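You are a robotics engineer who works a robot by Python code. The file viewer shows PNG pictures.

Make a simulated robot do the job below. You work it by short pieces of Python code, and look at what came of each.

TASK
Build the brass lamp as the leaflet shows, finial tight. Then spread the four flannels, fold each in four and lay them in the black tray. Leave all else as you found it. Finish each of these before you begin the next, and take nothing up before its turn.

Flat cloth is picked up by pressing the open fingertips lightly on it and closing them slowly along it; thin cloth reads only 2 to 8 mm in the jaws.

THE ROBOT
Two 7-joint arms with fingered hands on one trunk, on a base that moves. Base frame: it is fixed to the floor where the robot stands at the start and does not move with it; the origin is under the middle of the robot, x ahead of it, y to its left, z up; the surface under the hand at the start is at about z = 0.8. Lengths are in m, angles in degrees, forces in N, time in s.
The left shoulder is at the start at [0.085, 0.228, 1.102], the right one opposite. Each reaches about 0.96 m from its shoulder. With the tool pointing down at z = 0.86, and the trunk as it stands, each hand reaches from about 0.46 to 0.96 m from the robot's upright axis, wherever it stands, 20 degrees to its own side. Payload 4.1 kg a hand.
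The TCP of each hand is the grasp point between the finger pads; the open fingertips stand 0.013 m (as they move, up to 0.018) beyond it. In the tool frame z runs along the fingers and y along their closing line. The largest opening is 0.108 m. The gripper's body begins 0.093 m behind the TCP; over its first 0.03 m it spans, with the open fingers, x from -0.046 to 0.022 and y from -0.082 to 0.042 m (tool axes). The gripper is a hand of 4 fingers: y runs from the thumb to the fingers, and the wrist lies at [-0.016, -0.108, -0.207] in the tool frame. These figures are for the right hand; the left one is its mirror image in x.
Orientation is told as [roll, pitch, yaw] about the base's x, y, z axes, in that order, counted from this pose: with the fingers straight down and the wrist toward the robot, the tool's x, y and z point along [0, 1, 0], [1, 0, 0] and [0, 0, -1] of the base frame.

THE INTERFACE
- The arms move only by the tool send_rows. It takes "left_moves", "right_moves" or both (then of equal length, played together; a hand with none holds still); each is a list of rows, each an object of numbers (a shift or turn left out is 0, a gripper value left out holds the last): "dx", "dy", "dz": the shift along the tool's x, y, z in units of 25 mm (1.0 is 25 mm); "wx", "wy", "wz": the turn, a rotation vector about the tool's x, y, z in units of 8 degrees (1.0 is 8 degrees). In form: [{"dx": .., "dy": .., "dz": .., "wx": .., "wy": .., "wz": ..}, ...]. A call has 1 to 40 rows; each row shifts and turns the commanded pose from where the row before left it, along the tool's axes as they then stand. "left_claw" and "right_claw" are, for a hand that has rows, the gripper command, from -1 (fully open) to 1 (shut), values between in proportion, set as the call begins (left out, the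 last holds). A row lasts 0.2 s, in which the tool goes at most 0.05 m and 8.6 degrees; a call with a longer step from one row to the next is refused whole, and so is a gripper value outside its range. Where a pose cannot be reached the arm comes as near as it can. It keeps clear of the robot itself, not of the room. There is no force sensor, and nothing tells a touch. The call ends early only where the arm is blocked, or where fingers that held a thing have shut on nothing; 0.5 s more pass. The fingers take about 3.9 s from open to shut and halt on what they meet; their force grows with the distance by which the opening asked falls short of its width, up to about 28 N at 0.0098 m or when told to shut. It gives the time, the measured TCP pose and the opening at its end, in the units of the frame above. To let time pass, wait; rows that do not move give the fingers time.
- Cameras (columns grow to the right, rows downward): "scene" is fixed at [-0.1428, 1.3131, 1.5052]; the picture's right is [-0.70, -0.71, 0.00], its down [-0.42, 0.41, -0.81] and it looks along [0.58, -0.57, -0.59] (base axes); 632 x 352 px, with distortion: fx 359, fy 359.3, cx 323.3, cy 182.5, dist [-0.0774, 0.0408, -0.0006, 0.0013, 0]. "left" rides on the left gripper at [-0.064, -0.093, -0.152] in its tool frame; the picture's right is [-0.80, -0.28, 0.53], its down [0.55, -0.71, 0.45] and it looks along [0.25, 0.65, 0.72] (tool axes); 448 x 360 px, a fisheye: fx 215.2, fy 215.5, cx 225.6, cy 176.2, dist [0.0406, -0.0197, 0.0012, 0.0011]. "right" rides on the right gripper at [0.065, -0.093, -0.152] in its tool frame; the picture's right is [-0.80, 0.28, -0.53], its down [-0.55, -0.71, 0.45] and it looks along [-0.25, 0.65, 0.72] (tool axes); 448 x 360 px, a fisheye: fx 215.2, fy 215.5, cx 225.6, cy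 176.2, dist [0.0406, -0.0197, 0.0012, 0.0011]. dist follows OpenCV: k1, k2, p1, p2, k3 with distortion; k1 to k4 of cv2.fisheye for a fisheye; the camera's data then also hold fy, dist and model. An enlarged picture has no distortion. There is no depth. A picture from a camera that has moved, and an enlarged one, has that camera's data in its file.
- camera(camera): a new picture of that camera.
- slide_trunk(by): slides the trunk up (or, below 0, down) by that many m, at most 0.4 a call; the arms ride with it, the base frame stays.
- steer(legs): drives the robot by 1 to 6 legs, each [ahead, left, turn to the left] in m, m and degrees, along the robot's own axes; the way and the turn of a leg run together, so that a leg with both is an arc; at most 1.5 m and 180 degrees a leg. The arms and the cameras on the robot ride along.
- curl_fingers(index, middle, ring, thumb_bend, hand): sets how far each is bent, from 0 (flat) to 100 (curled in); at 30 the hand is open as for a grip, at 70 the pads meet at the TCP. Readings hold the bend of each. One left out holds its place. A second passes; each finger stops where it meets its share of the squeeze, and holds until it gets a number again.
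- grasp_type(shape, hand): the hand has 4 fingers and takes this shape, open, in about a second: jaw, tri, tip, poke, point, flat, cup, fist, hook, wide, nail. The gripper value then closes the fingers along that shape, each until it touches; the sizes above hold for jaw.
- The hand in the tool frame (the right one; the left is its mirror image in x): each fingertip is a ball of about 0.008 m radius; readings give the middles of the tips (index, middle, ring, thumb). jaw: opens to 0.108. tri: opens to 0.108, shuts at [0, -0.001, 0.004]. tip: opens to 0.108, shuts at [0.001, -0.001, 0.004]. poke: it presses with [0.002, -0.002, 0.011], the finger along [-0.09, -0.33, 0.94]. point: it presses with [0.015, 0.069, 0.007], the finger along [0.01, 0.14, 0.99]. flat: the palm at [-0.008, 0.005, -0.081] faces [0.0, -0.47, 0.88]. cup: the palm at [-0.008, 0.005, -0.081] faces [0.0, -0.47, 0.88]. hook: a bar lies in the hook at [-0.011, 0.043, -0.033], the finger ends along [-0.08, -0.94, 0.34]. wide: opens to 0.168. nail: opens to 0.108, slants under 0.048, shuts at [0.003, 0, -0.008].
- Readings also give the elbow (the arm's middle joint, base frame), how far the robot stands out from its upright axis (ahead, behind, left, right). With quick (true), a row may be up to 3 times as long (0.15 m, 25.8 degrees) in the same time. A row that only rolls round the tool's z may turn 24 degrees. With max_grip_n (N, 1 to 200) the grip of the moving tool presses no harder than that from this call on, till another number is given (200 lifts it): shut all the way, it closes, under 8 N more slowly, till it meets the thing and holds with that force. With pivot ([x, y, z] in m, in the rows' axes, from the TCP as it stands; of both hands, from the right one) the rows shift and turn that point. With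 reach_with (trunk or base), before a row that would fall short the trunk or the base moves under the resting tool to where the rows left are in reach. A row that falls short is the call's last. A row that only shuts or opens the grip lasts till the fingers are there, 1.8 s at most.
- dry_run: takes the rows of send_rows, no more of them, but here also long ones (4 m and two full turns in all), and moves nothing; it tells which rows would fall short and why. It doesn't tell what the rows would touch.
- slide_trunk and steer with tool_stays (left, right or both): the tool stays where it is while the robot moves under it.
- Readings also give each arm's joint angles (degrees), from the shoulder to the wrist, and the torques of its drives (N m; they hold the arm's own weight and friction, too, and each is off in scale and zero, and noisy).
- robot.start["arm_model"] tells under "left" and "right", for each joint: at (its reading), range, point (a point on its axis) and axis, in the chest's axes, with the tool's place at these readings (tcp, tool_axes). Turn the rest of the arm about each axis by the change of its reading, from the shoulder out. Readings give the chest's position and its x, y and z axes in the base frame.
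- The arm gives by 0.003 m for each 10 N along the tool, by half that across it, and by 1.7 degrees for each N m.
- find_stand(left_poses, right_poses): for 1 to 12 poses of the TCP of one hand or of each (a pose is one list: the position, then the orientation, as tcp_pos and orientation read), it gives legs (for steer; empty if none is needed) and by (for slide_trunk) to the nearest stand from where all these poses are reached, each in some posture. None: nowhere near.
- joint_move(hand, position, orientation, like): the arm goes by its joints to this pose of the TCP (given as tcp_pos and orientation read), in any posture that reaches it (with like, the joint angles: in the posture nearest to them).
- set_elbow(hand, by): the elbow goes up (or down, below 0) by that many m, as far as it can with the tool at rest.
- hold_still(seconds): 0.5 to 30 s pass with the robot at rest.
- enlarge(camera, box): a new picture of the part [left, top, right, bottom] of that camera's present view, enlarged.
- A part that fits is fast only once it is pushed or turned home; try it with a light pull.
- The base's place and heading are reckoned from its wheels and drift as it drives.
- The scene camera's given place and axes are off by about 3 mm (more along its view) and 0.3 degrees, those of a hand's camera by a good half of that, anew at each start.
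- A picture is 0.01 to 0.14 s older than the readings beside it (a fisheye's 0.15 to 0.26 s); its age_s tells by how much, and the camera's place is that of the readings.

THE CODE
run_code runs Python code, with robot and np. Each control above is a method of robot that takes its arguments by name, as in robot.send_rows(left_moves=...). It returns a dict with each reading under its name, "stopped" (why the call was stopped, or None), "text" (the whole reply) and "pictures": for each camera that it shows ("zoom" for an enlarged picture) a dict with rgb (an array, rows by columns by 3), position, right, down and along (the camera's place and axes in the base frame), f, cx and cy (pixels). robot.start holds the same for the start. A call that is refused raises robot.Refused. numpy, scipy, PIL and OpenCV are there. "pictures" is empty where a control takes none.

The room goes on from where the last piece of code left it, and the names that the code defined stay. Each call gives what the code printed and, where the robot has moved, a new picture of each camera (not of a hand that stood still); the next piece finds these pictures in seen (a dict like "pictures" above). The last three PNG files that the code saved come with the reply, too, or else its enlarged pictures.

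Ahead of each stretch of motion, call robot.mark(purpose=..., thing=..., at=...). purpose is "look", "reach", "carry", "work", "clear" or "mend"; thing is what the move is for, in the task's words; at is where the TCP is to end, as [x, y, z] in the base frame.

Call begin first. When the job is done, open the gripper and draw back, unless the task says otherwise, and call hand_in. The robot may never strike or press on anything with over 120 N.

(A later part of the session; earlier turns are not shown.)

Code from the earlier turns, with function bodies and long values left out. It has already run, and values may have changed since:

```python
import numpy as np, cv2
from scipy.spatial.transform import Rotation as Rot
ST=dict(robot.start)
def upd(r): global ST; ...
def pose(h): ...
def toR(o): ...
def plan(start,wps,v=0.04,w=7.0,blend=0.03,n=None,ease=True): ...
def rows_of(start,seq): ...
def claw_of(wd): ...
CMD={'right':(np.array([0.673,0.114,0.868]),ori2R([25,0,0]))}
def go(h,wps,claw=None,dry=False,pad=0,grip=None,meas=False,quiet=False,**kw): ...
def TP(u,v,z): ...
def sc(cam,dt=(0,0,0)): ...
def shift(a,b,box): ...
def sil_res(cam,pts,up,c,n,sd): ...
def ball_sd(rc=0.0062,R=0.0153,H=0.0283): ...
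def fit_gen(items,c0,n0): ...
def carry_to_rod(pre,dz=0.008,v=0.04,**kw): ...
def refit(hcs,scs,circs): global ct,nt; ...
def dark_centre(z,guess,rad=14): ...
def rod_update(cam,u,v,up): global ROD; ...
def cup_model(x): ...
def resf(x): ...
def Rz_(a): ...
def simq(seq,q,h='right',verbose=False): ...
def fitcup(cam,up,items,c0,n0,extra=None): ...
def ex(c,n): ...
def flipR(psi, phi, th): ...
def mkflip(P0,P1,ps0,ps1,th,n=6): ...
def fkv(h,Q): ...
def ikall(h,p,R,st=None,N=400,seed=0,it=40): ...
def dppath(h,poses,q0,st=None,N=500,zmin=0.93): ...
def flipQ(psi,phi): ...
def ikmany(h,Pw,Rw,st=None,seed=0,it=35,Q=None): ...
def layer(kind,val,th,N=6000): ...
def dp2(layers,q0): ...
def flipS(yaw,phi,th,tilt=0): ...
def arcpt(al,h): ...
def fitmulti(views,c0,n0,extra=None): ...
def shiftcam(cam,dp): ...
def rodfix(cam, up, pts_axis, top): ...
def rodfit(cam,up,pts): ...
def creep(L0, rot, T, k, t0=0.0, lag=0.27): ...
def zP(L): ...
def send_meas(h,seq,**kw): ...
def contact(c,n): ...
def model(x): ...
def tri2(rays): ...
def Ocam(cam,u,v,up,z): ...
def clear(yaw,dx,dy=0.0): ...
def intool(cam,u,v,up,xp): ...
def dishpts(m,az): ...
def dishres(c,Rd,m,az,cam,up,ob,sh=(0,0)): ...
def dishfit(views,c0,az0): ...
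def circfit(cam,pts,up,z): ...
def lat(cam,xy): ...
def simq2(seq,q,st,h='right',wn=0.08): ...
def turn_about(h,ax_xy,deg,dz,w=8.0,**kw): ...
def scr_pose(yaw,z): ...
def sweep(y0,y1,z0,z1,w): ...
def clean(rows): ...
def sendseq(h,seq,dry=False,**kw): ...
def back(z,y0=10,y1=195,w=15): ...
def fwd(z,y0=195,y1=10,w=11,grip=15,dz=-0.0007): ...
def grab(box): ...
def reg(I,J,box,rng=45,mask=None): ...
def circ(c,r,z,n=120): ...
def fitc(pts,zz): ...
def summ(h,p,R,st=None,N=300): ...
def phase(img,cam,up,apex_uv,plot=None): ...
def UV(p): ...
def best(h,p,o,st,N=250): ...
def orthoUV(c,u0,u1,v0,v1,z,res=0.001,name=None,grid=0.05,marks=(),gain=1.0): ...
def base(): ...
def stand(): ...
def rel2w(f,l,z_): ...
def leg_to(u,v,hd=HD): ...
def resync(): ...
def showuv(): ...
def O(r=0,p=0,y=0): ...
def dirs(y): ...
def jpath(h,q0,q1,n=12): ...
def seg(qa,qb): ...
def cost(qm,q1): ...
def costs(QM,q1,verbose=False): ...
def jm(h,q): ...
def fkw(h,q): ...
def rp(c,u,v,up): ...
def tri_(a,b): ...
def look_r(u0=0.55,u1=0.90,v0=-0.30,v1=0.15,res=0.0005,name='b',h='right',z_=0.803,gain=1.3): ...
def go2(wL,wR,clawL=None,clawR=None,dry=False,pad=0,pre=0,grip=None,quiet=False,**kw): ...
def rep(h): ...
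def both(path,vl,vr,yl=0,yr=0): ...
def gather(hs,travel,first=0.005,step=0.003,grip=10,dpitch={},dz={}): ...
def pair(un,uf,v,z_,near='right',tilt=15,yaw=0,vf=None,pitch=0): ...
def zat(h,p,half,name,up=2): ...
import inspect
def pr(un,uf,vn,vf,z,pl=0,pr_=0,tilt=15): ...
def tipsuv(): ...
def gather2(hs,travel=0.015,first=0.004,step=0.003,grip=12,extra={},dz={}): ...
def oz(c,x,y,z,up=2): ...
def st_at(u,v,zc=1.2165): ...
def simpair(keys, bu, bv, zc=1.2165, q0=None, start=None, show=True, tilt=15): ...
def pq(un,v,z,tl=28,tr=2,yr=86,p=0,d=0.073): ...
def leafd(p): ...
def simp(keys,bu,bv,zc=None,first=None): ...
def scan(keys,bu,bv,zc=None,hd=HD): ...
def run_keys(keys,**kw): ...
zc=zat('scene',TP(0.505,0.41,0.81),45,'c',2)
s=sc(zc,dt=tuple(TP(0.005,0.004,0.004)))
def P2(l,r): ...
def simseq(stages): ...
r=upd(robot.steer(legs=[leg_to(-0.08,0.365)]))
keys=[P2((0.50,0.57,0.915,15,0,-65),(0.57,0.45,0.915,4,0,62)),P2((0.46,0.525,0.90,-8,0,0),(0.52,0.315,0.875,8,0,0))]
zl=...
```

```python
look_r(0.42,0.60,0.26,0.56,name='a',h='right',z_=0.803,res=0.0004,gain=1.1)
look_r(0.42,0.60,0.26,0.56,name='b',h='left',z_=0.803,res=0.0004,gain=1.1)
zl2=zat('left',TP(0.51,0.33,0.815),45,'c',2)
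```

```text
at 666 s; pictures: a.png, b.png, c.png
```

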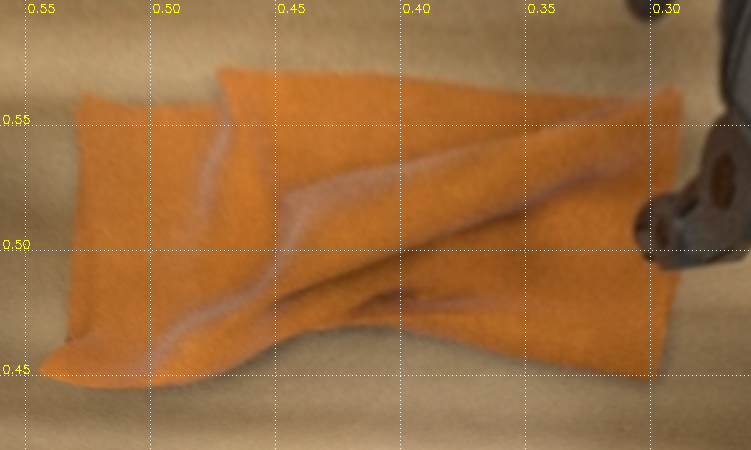

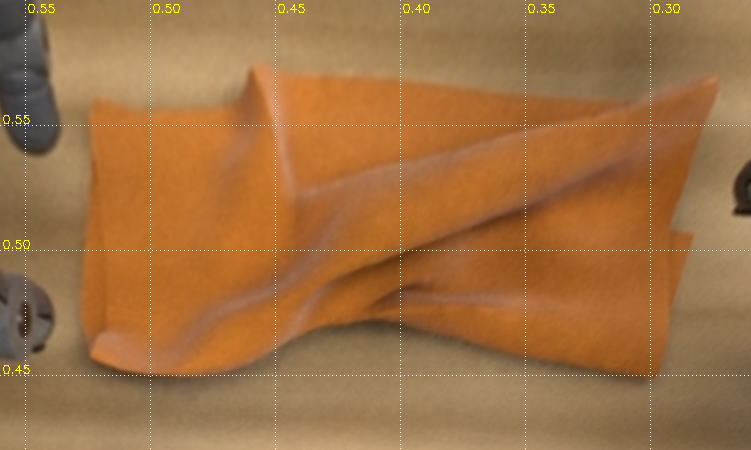

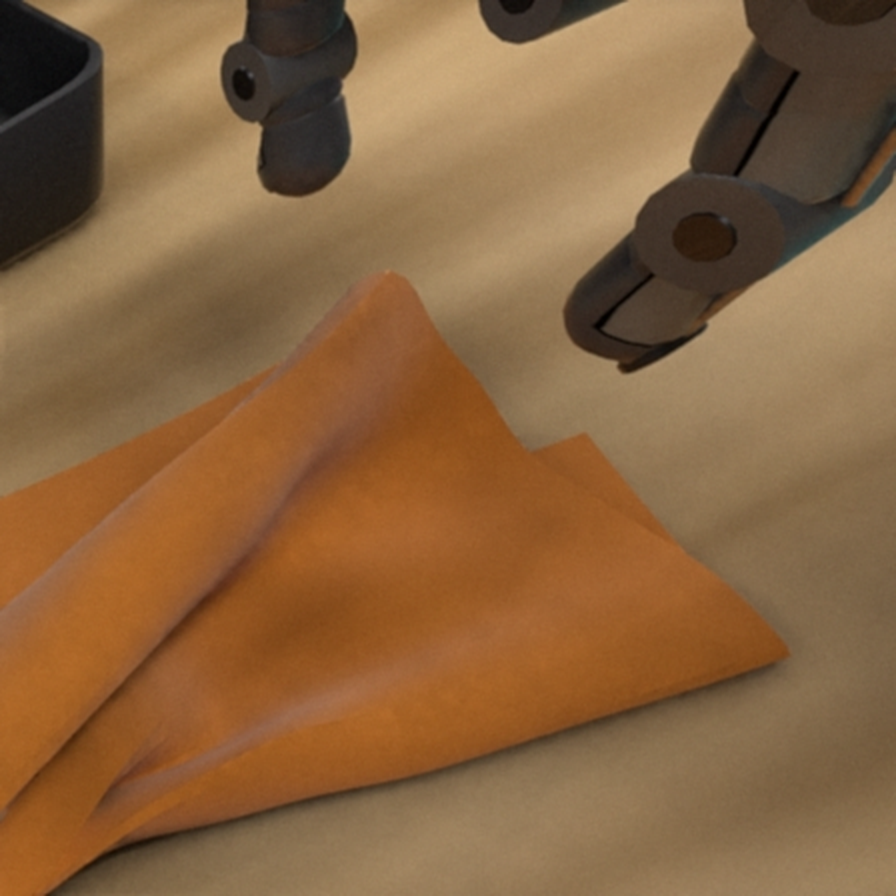

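```python
robot.mark(purpose='mend',thing='orange flannel',at=list(map(float,TP(0.526,0.326,0.811))))
go('right',[(TP(0.5265,0.327,0.845),O(6,-0.5,0)),(TP(0.5265,0.327,0.8105),O(6,-0.5,0))],claw=claw_of(0.040),v=0.012)
tipsuv()
zr=zat('right',TP(0.525,0.32,0.815),80,'a',1.5); zl2=zat('left',TP(0.52,0.33,0.815),45,'c',1.5)
```

```text
err mm [-0.6  0.1  3.7] deg [0.24 0.35 0.1 ] torq [16.65, 4.79, 6.61, 0.08, -0.42, 0.29, -0.04]
t 668.2 right pos [0.4546, 0.4208, 0.8142] ori [6.3, -0.2, 11.0] w 0.0413 bend [55.0, 93.0, 95.0, 53.0]
  tips [[0.0004, 0.0277, 0.0043], [-0.0088, -0.005, -0.0506], [-0.0268, -0.0068, -0.0595], [-0.0024, -0.0294, 0.0035]]
  q [67.2, 40.2, -97.2, 110.8, 22.8, -66.8, 110.4] elbow [0.342, 0.039, 1.128] chest [-0.1478, 0.3433, 1.2177]
left index [0.4837 0.5233 0.8948] thumb [0.4335 0.5263 0.8969]
right index [0.5537 0.3282 0.8101] thumb [0.4966 0.3252 0.8104]
at 668 s; pictures: scene, right, a.png, c.png
```

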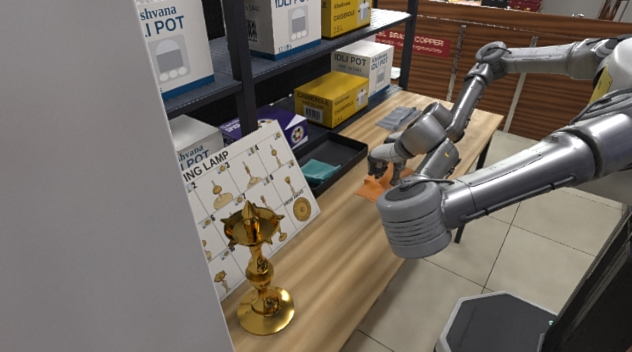

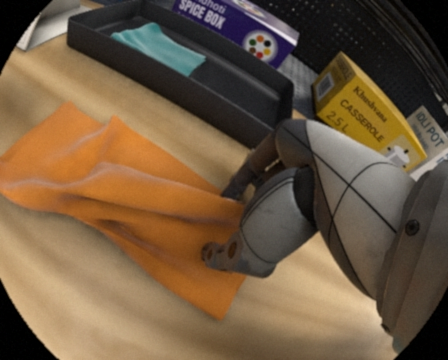

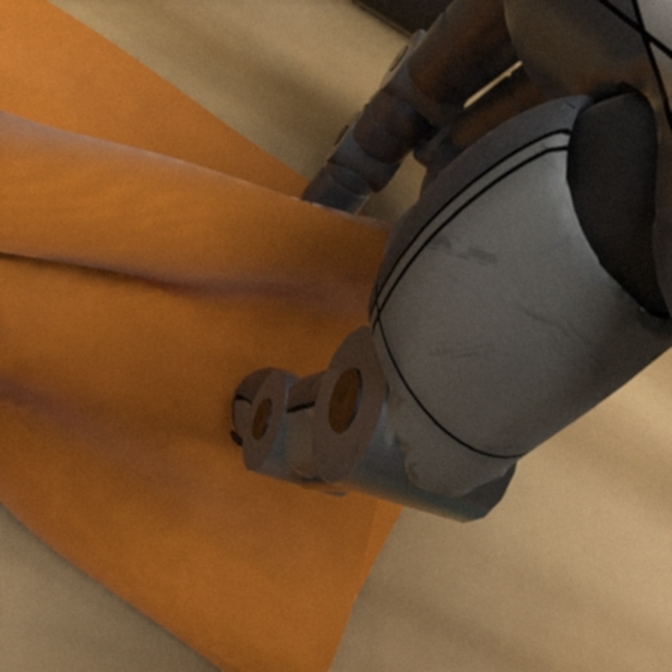

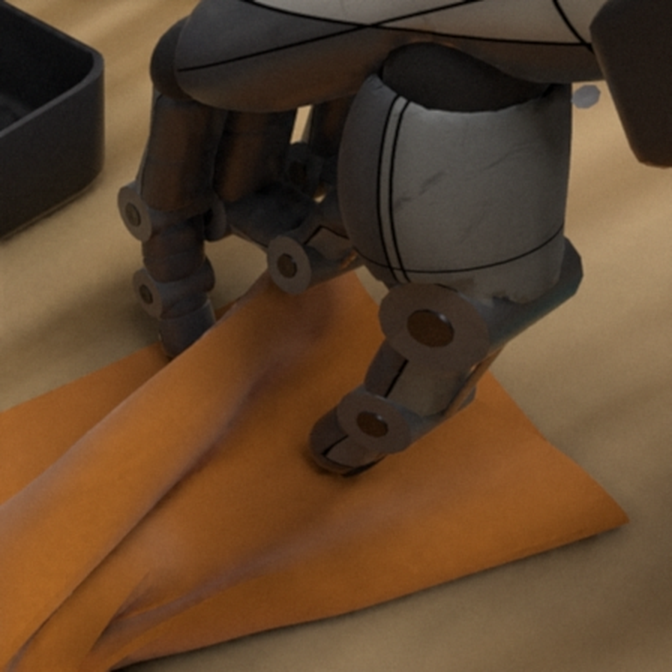

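```python
p0,R0=CMD['right']; n=12
seq=[(p0+TP(0.034*(i+1)/n,0,0),O(6,-0.5-0.7*(i+1)/n,0)) for i in range(n)]
seq=[(p,toR(o)) for p,o in seq]
r=upd(robot.send_rows(right_moves=rows_of(CMD['right'],seq),right_claw=-1)); CMD['right']=seq[-1]; print(r['stopped']); rep('right'); tipsuv()
zl2=zat('left',TP(0.53,0.36,0.815),70,'c',2)
look_r(0.42,0.65,0.26,0.56,name='a',h='right',z_=0.803,res=0.0004,gain=1.1)
look_r(0.42,0.65,0.26,0.56,name='b',h='left',z_=0.803,res=0.0004,gain=1.1)
```

```text
Traceback (most recent call last):
  File "code278", line 4, in <module>
    r=upd(robot.send_rows(right_moves=rows_of(CMD['right'],seq),right_claw=-1)); CMD['right']=seq[-1]; print(r['stopped']); rep('right'); tipsuv()
          ~~~~~~~~~~~~~~~^^^^^^^^^^^^^^^^^^^^^^^^^^^^^^^^^^^^^^^^^^^^^^^^^^^^^
Refused: row 1 steps farther than a row can; nothing moved
at 668 s; pictures: scene
```

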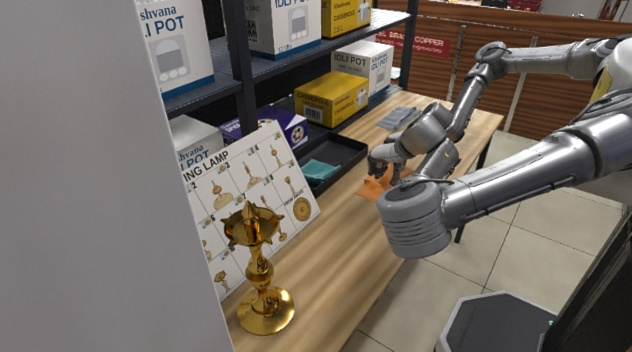

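```python
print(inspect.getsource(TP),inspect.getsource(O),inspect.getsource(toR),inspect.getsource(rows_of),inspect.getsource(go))
print(TP(0,0,0),TP(0.01,0,0),p0,UV(p0)); print(rows_of(CMD['right'],seq)[:2])
```

```text
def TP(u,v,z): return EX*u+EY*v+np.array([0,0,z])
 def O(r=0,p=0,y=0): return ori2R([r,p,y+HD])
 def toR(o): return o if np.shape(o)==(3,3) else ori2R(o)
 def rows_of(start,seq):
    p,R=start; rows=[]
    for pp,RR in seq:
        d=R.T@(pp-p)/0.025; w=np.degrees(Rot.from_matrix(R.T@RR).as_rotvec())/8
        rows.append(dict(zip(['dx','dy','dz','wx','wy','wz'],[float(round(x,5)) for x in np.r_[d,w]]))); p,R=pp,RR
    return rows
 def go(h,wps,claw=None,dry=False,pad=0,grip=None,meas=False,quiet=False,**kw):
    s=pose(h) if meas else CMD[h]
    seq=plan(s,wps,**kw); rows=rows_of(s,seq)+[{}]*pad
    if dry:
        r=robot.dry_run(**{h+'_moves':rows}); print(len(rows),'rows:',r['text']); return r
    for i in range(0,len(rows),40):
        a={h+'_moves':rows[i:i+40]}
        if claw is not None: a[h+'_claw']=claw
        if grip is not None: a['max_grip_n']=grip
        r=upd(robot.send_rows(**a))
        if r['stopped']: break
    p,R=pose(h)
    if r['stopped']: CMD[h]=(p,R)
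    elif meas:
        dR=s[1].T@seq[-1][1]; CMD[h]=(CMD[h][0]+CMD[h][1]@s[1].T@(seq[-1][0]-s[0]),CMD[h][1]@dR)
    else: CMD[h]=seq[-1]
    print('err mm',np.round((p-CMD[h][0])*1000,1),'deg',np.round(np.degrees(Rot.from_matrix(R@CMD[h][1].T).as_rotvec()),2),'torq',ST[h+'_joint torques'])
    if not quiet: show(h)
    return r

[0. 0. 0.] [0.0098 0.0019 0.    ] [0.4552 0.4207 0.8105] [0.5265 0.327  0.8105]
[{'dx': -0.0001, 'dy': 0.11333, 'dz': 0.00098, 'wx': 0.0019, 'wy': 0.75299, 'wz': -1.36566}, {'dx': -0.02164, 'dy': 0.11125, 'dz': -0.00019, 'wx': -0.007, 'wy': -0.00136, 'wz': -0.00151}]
at 668 s; pictures: none, as the robot has not moved
```

```python
R0=np.array([[0,1,0],[1,0,0],[0,0,-1.]])
print(np.degrees(Rot.from_matrix(O(6,-0.5,0).T@CMD['right'][1]).magnitude()), np.degrees(Rot.from_matrix(pose('right')[1].T@CMD['right'][1]).magnitude()))
pa=CMD['right'][0]; n=12
seq=[(pa+TP(0.034*(i+1)/n,0,0),O(6,-0.5-0.7*(i+1)/n,0)) for i in range(n)]
rows=rows_of(CMD['right'],seq); print(rows[0])
assert abs(rows[0]['wz'])<0.02
r=upd(robot.send_rows(right_moves=rows,right_claw=-1)); CMD['right']=seq[-1]; print(r['stopped']); rep('right'); tipsuv()
zl2=zat('left',TP(0.53,0.36,0.815),70,'c',2)
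look_r(0.42,0.65,0.26,0.56,name='a',h='right',z_=0.803,res=0.0004,gain=1.1)
look_r(0.42,0.65,0.26,0.56,name='b',h='left',z_=0.803,res=0.0004,gain=1.1)
```

```text
2.7645329236539632e-14 0.4363098279587683
{'dx': -0.0001, 'dy': 0.11333, 'dz': 0.00098, 'wx': -0.00725, 'wy': -0.0, 'wz': -0.00076}
None
t 671.1 right [0.5594 0.3279 0.8128] [ 5.9 -0.5  0.3] err [-1.1  0.9  2.3] w 0.1004 tq [19.31, 4.87, 7.49, -0.75] el [ 0.35 -0.02  1.13]
     tip y [0.0615, -0.005, -0.0068, -0.061] z [0.8098 0.8622 0.8692 0.8099]
left index [0.4839 0.5234 0.8948] thumb [0.4338 0.5263 0.8969]
right index [0.6209 0.3285 0.8098] thumb [0.4985 0.3206 0.8099]
at 675 s; pictures: scene, right, c.png, a.png, b.png
```

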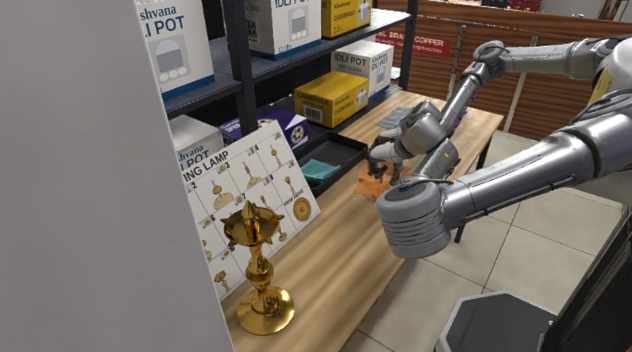

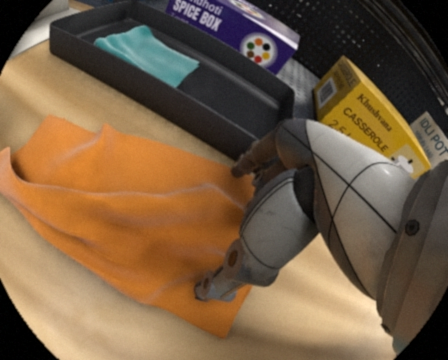

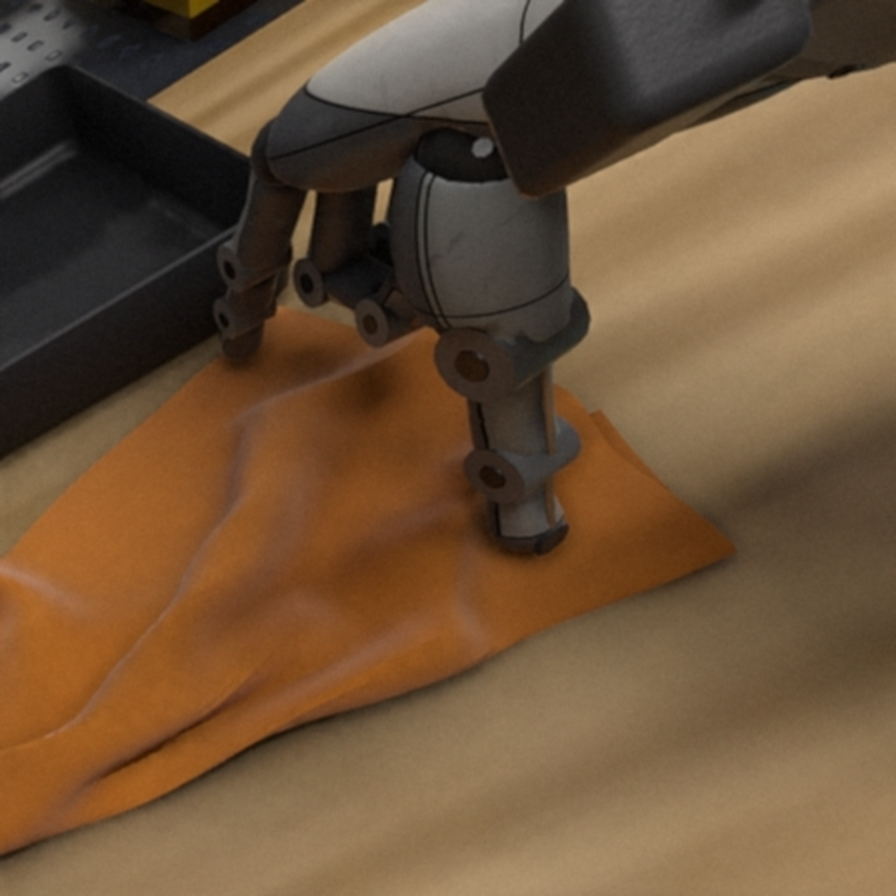

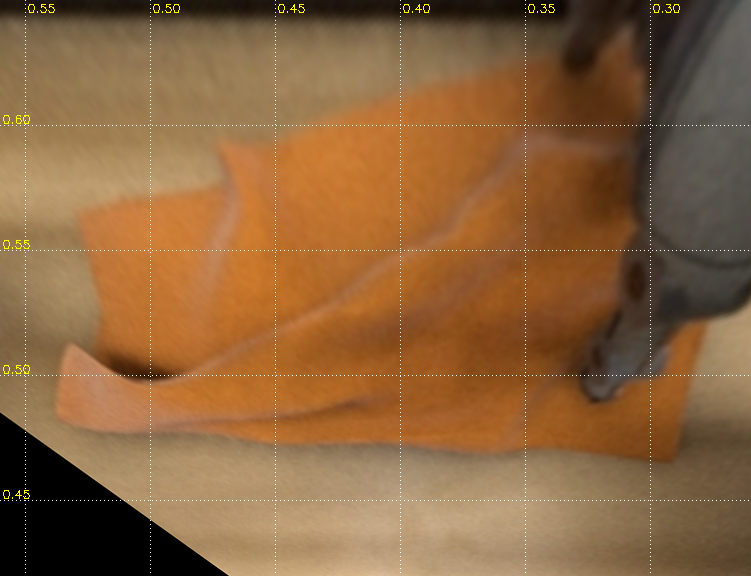

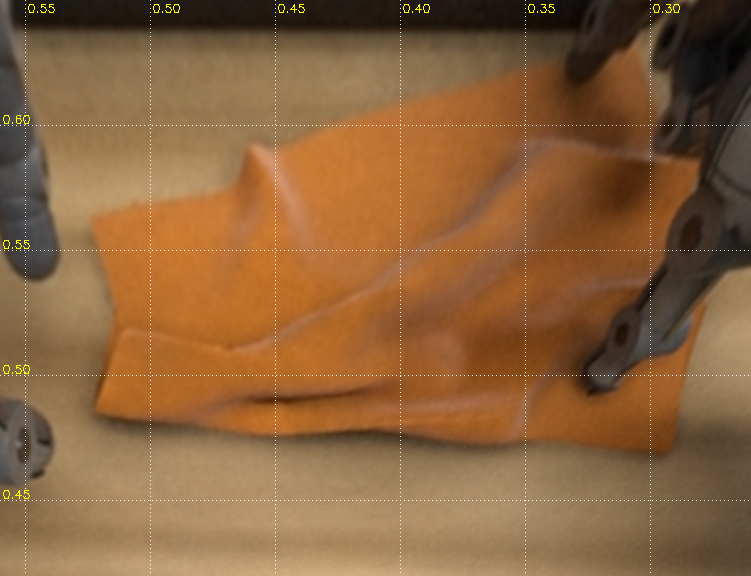

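```python
def tri_o(a,b,z_=0.803):
    cl=robot.camera(camera='left')['pictures']['left']; cr=robot.camera(camera='right')['pictures']['right']
    rays=[]
    for c_,p_ in ((cl,a),(cr,b)):
        o=np.array(c_['position']); d=TP(p_[0],p_[1],z_)-o; rays.append((o,d/np.linalg.norm(d)))
    return tri_(*rays)
print('apex',tri_o((0.518,0.511),(0.512,0.532)),'bend',tri_o((0.485,0.522),(0.482,0.537)),'corner',tri_o((0.564,0.523),(0.565,0.529)))
robot.mark(purpose='mend',thing='orange flannel',at=list(map(float,TP(0.536,0.318,0.85))))
go('right',[(TP(0.560,0.327,0.842),O(6,-1.0,0))],v=0.016,quiet=True)
go('right',[(TP(0.536,0.318,0.848),O(6,-0.8,0))],claw=claw_of(0.033),v=0.004,quiet=True,pad=4)
tipsuv()
zc=zat('scene',TP(0.53,0.41,0.81),45,'c',2)
look_r(0.42,0.65,0.26,0.56,name='a',h='right',z_=0.803,res=0.0004,gain=1.1)
look_r(0.42,0.65,0.26,0.56,name='b',h='left',z_=0.803,res=0.0004,gain=1.1)
```

```text
apex (array([0.5044, 0.5084, 0.8275]), np.float64(0.7)) bend (array([0.479 , 0.5201, 0.8193]), np.float64(1.5)) corner (array([0.5599, 0.5221, 0.8097]), np.float64(0.9))
err mm [-1.2 -0.2 -0.4] deg [ 0.02 -0.1   0.2 ] torq [21.45, 5.24, 9.81, 0.11, -1.25, 0.17, 0.0]
err mm [-0.3 -0.3 -0.8] deg [ 0.06 -0.29  0.2 ] torq [20.63, 4.83, 9.62, 0.56, -1.33, 0.05, 0.0]
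left index [0.4843 0.5233 0.8944] thumb [0.4341 0.5263 0.8965]
right index [0.5596 0.3184 0.8423] thumb [0.5102 0.3161 0.8433]
at 684 s; pictures: scene, right, c.png, a.png, b.png
```

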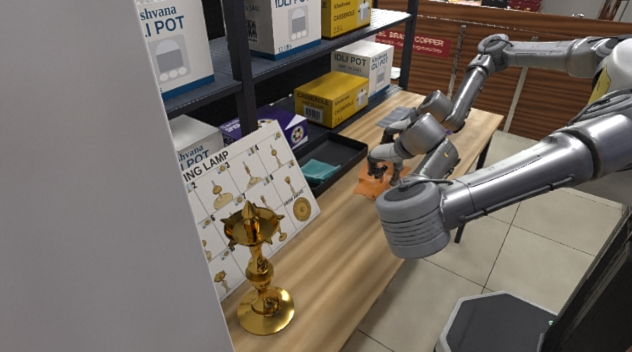

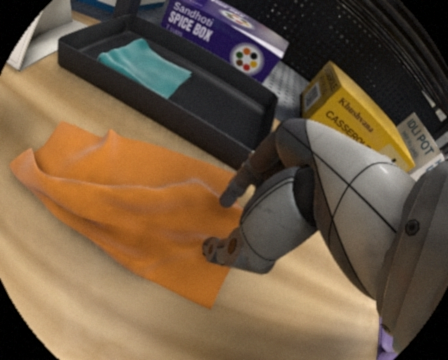

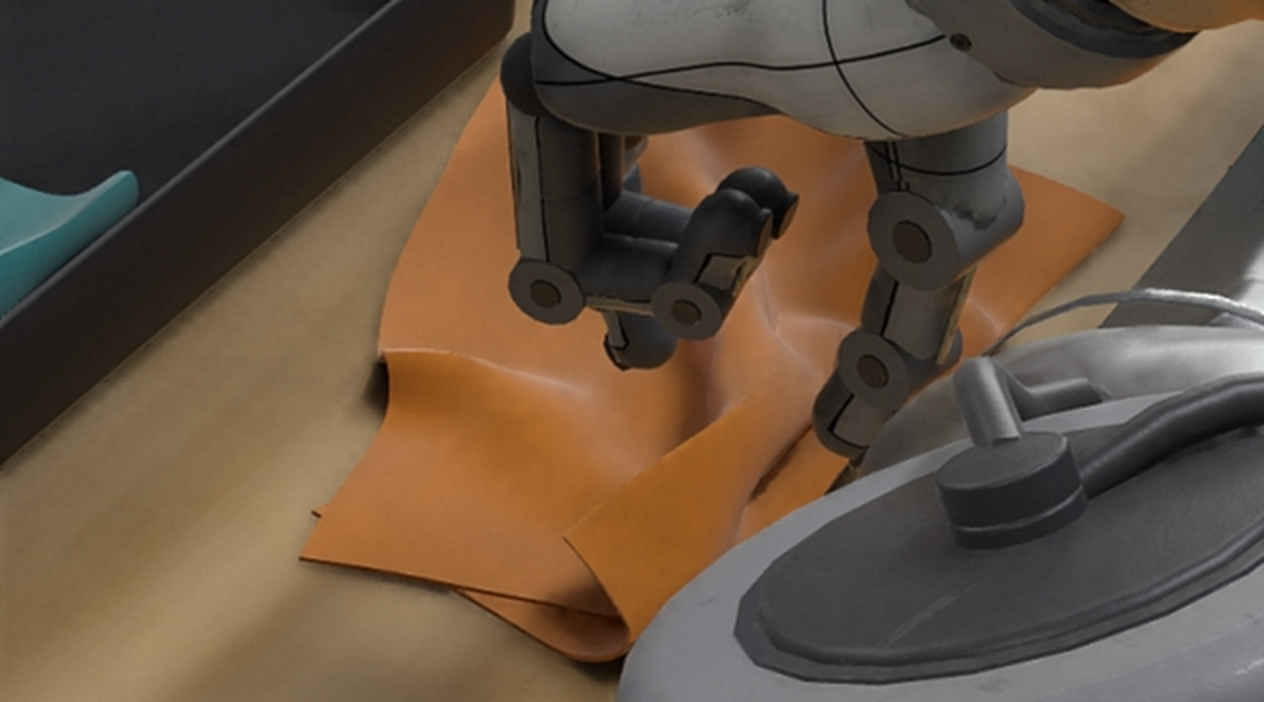

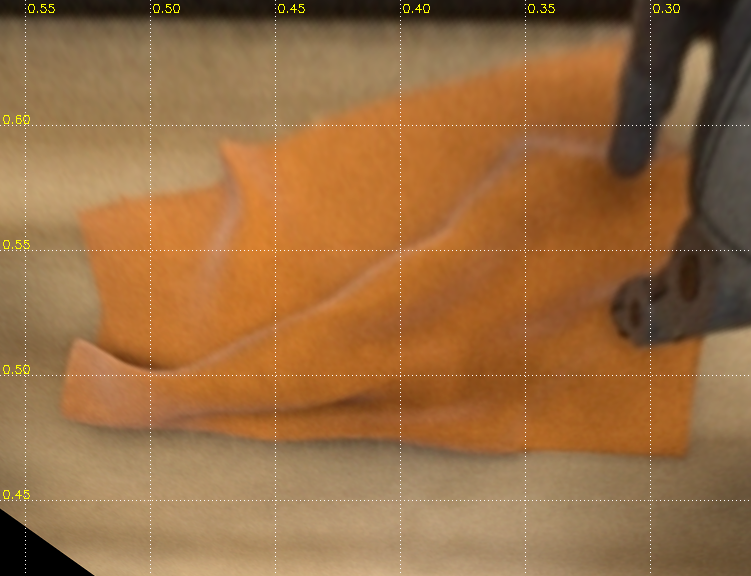

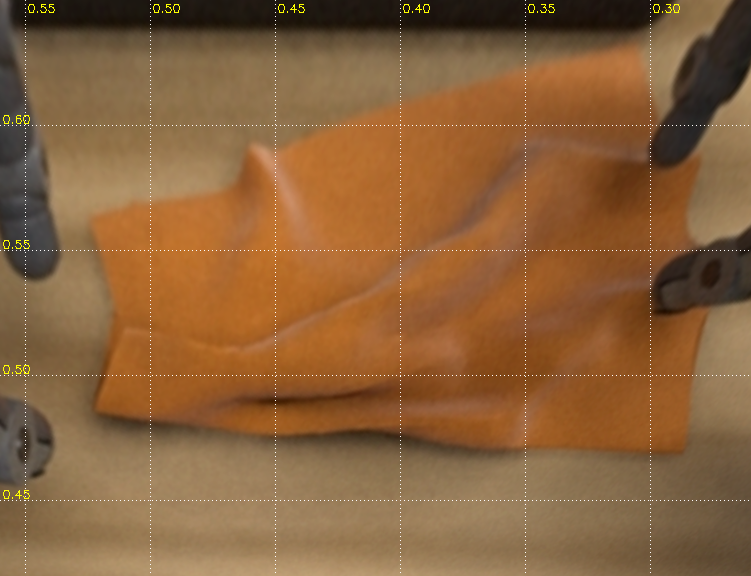

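```python
keysL=[(TP(0.485,0.500,0.862),O(-6,-0.8,0)),(TP(0.486,0.497,0.826),O(-6,-0.8,0))]
keysR=[(TP(0.536,0.313,0.835),O(6,-1.0,0)),(TP(0.536,0.313,0.8105),O(6,-1.0,0))]
robot.mark(purpose='mend',thing='orange flannel',at=list(map(float,TP(0.536,0.313,0.811))))
go2(keysL,keysR,clawL=claw_of(0.05),v=0.012,blend=0.015)
tipsuv()
zl=zat('left',TP(0.49,0.49,0.82),70,'b',1.5); zr=zat('right',TP(0.535,0.315,0.81),70,'a',1.5); zc=zat('scene',TP(0.50,0.48,0.82),35,'c',1.5)
```

```text
t 687.1 left [0.4856 0.4968 0.8263] [-6.2 -0.9 -0.1] err [-0.4 -0.2  0.3] w 0.0484 tq [16.77, 9.2, 8.81, 5.4] el [0.25 0.85 1.07]
     tip y [0.0323, -0.0035, -0.0083, -0.0322] z [0.8216 0.8762 0.8829 0.8224]
t 687.1 right [0.5359 0.313  0.8146] [ 6.1 -0.8  0.3] err [-0.1  0.   4.1] w 0.0328 tq [15.26, 4.31, 5.56, -0.21] el [ 0.34 -0.04  1.13]
     tip y [0.0239, -0.005, -0.0068, -0.0255] z [0.8096 0.8639 0.8708 0.8109]
left index [0.518  0.4957 0.8216] thumb [0.4535 0.5002 0.8224]
right index [0.5598 0.3137 0.8096] thumb [0.5104 0.3113 0.8109]
at 687 s; pictures: scene, right, left, b.png, a.png, c.png
```

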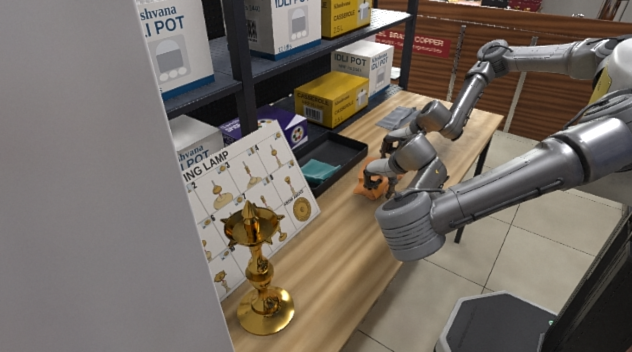

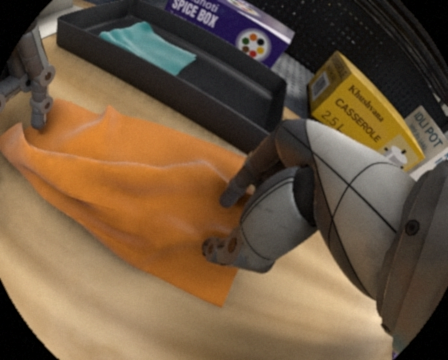

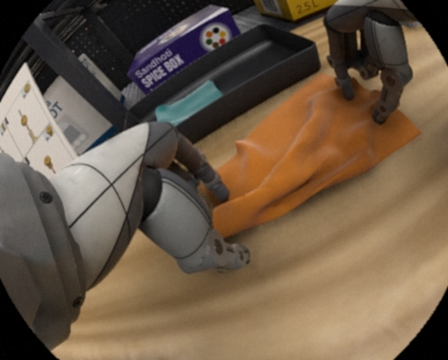

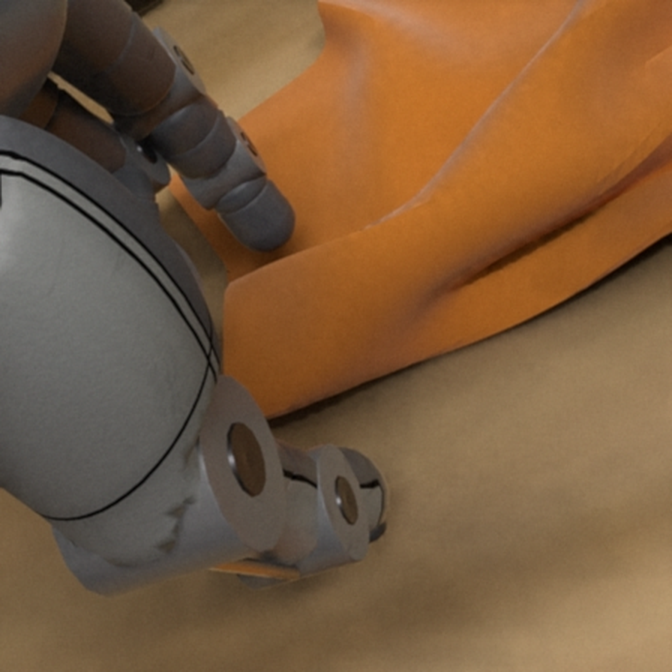

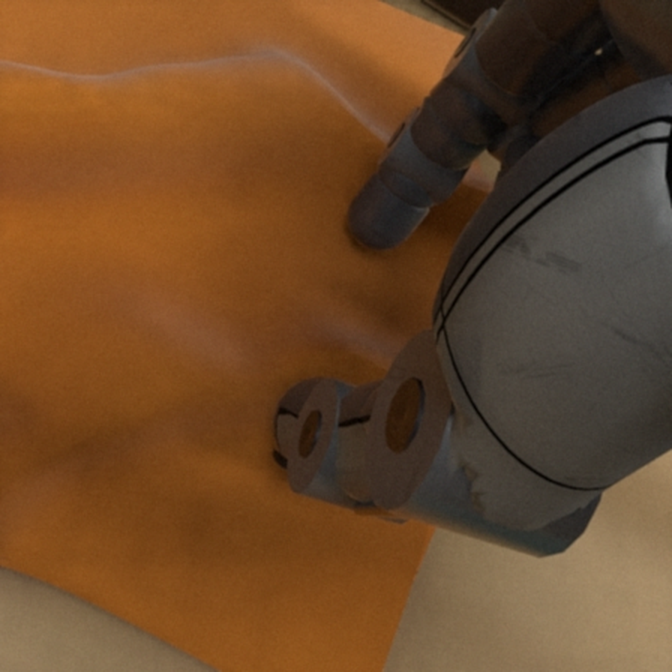

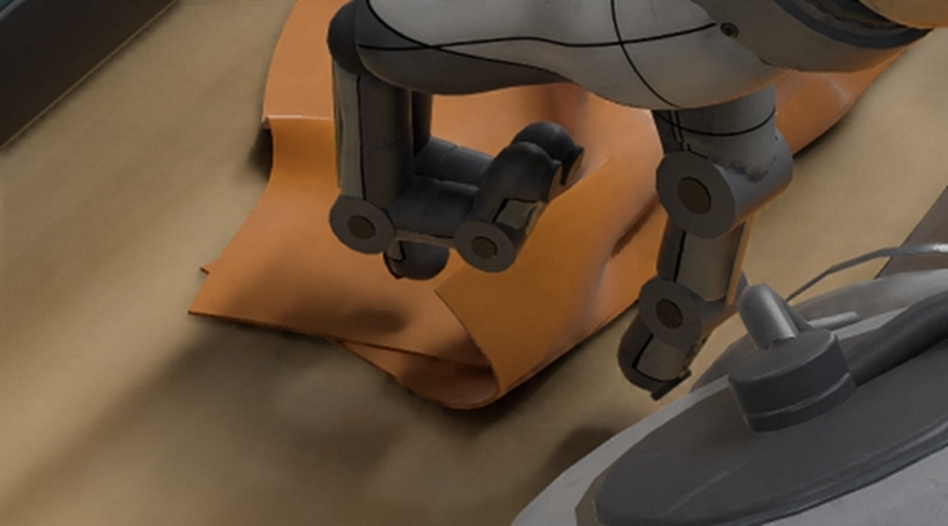

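```python
gather2(['left','right'],travel=0.014,extra={'left':[0.009,0,0]},dz={'left':-0.003,'right':0.0005},grip=13)
r=upd(robot.hold_still(seconds=0.6)); tipsuv()
zl=zat('left',TP(0.52,0.33,0.82),50,'b',1.5); zr=zat('right',TP(0.48,0.49,0.82),50,'a',1.5); zc=zat('scene',TP(0.50,0.48,0.82),35,'c',1.5)
```

```text
t 688.6 left [0.4812 0.4964 0.8231] [-6.2 -0.9 -0.1] err [ 0.2 -0.6  0.1] w 0.0059 tq [16.93, 8.53, 9.05, 4.99] el [0.25 0.85 1.07]
     tip y [0.0093, -0.0035, -0.0083, -0.0152] z [0.8189 0.873  0.8797 0.8191]
t 688.6 right [0.5217 0.3129 0.8148] [ 6.  -1.1  0.3] err [-0.3 -0.1  3.8] w 0.0 tq [16.36, 3.91, 6.0, 0.66] el [ 0.34 -0.04  1.13]
     tip y [0.0081, -0.005, -0.0068, -0.0104] z [0.8103 0.8641 0.871  0.8107]
left index [0.4861 0.4944 0.8184] thumb [0.4705 0.4946 0.8187]
right index [0.5273 0.3151 0.8098] thumb [0.5109 0.315  0.8113]
at 690 s; pictures: scene, right, left, b.png, a.png, c.png
```

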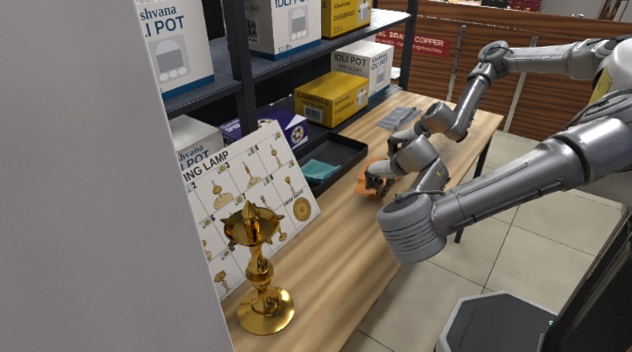

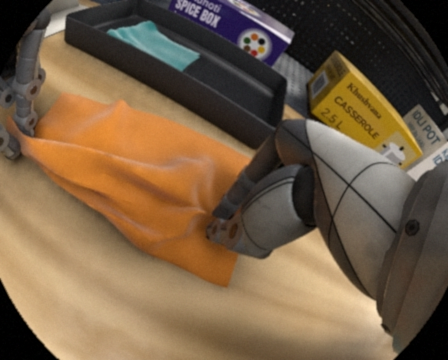

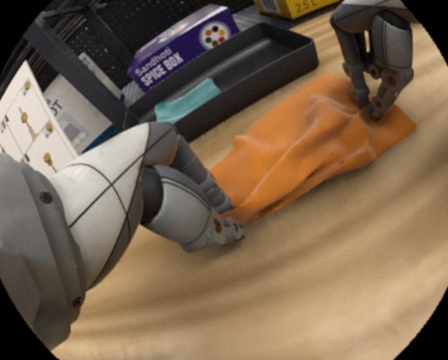

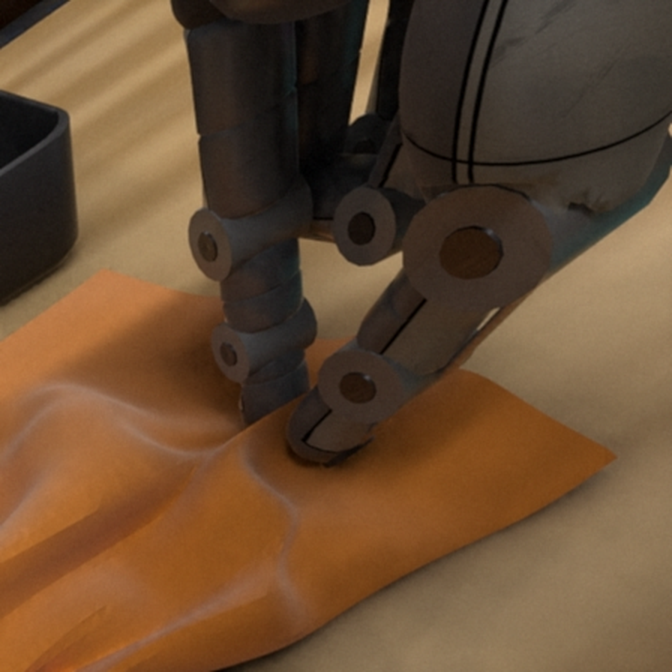

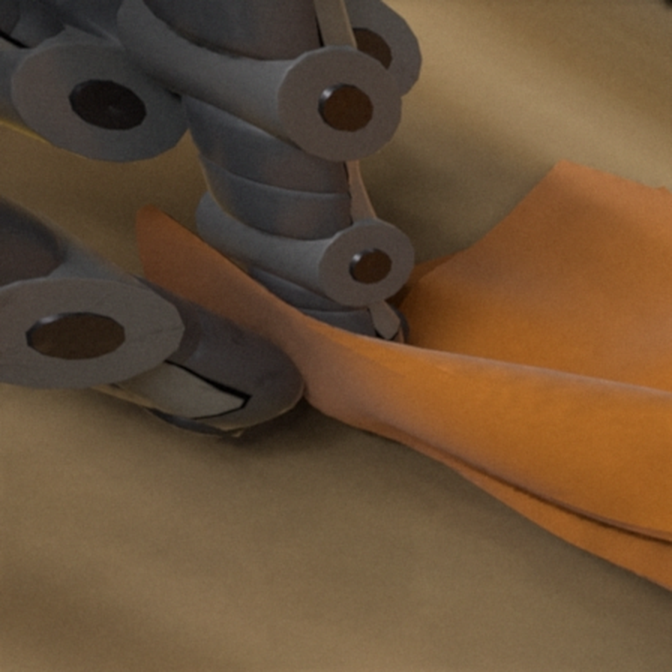

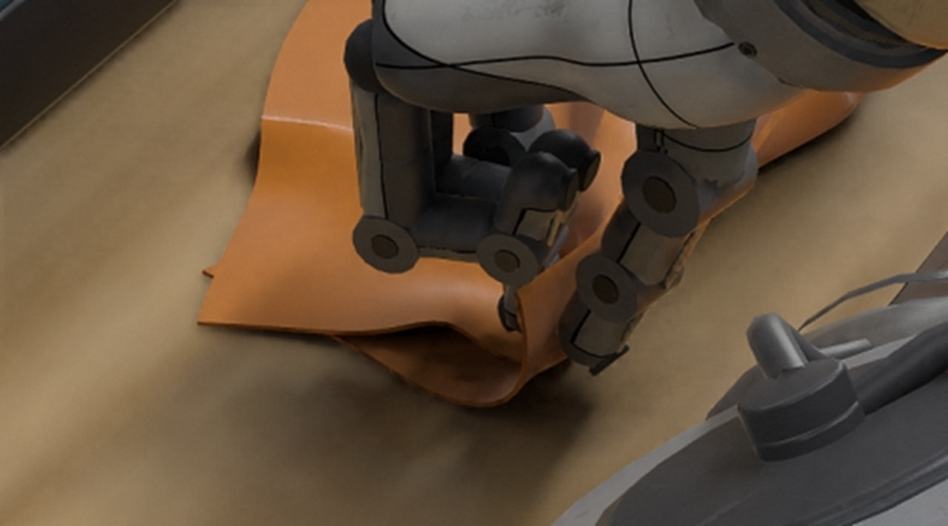

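```python
keys=[P2((0.487,0.498,0.85,-6,0,0),(0.518,0.312,0.845,6,0,0)),P2((0.51,0.501,0.90,-6,0,0),(0.515,0.309,0.90,6,0,0)),P2((0.535,0.502,0.955,-6,0,0),(0.535,0.308,0.955,6,0,0))]
run_keys(keys,v=0.013,blend=0.02)
tipsuv()
zl=zat('left',TP(0.53,0.40,0.89),110,'b',2); zr=zat('right',TP(0.53,0.40,0.89),110,'a',2); zc=zat('scene',TP(0.53,0.42,0.88),50,'c',1.5)
```

```text
t 693.5 left [0.5345 0.5013 0.9545] [-6.2 -0.2 -0.1] err [-0.5 -0.7 -0.5] w 0.0 tq [18.94, 9.36, 9.71, 2.76] el [0.29 0.85 1.16]
     tip y [0.0057, -0.0023, -0.0043, -0.0094] z [0.9498 1.0167 1.0223 0.9513]
t 693.5 right [0.5342 0.3075 0.9547] [5.9 0.2 0.3] err [-0.8 -0.5 -0.3] w 0.0 tq [20.17, 5.95, 10.04, -0.59] el [ 0.34 -0.06  1.23]
     tip y [0.0058, -0.0025, -0.0046, -0.0101] z [0.9505 1.0169 1.0232 0.9518]
left index [0.5402 0.5    0.9498] thumb [0.5251 0.4998 0.9513]
right index [0.54   0.3109 0.9505] thumb [0.5241 0.309  0.9518]
at 698 s; pictures: scene, right, left, b.png, a.png, c.png
```

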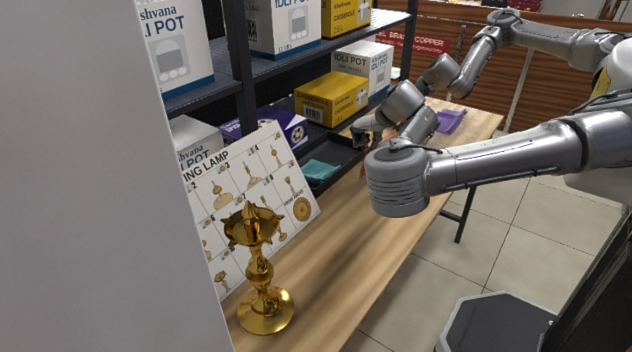

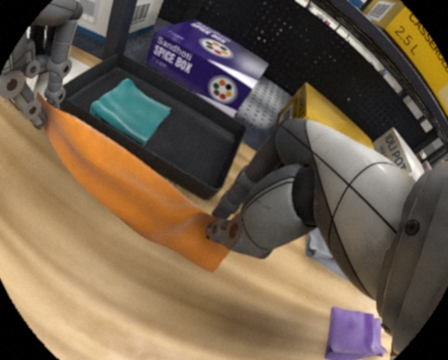

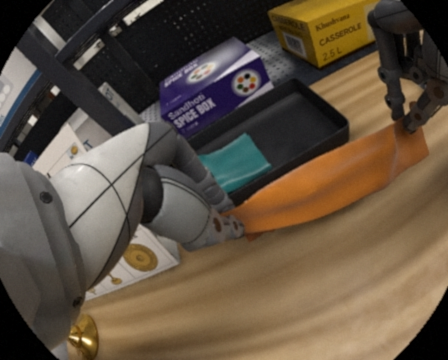

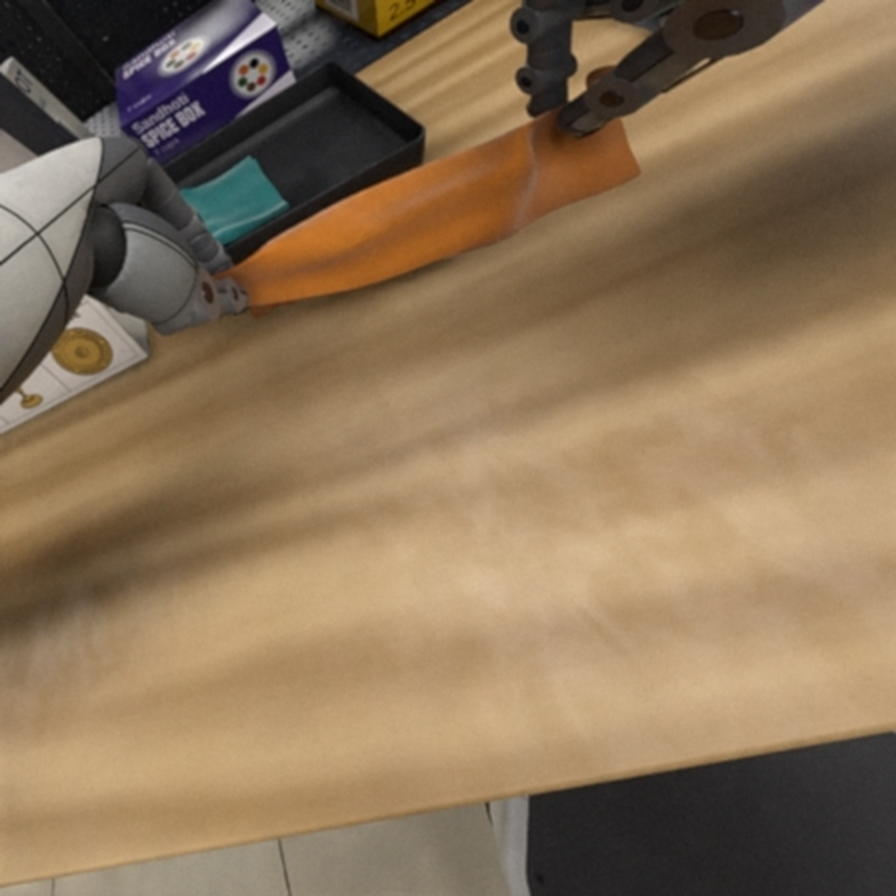

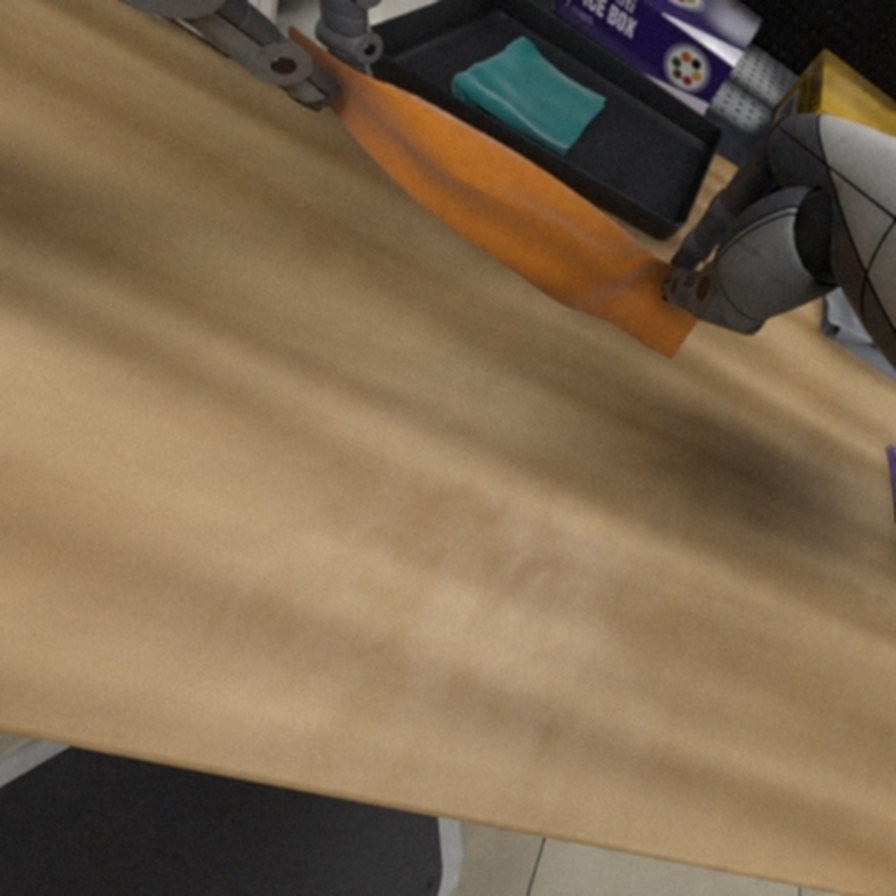

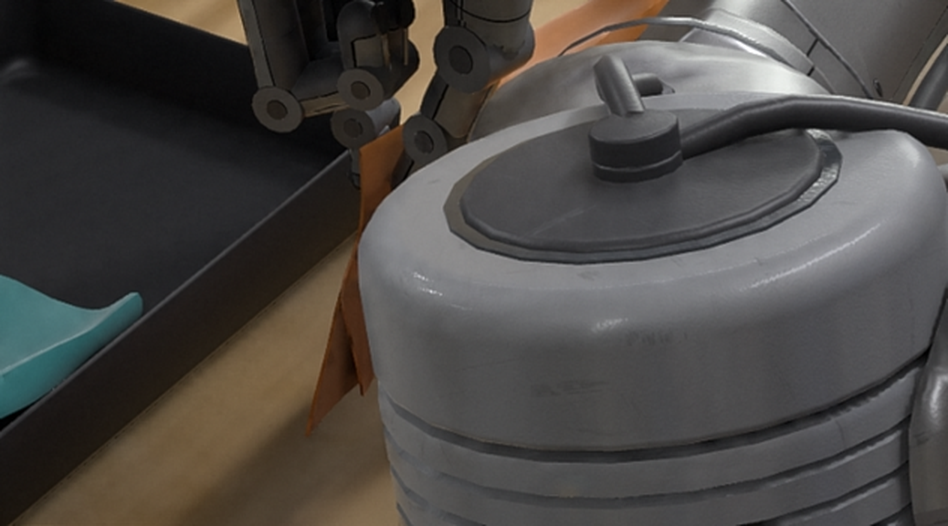

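```python
s=sc(zc,dt=tuple(TP(0.005,0.004,0.004)))
print('near right corner',tri_(rp(zl,639,174,2),rp(zr,672,356,2)))
print('near mid',tri_(rp(zl,505,237,2),rp(zr,555,300,2)))
print('near left corner',tri_(rp(zl,255,317,2),rp(s,362,393,1.5)))
o,d=rp(s,308,433,1.5); 
for v_ in (0.51,0.52,0.53):
    t=(v_-UV(o)[1])/UV(d)[1]; print('far left corner',np.round(UV(o+t*d),3))
zl=zat('left',TP(0.53,0.31,0.89),45,'b',2); zr=zat('right',TP(0.53,0.49,0.92),45,'a',2)
```

```text
near right corner (array([0.5045, 0.2816, 0.9016]), np.float64(0.0))
near mid (array([0.4976, 0.3631, 0.9256]), np.float64(0.8))
near left corner (array([0.5357, 0.5087, 0.8818]), np.float64(4.2))
far left corner [0.55  0.51  0.857]
far left corner [0.545 0.52  0.865]
far left corner [0.539 0.53  0.873]
at 704 s; pictures: b.png, a.png
```

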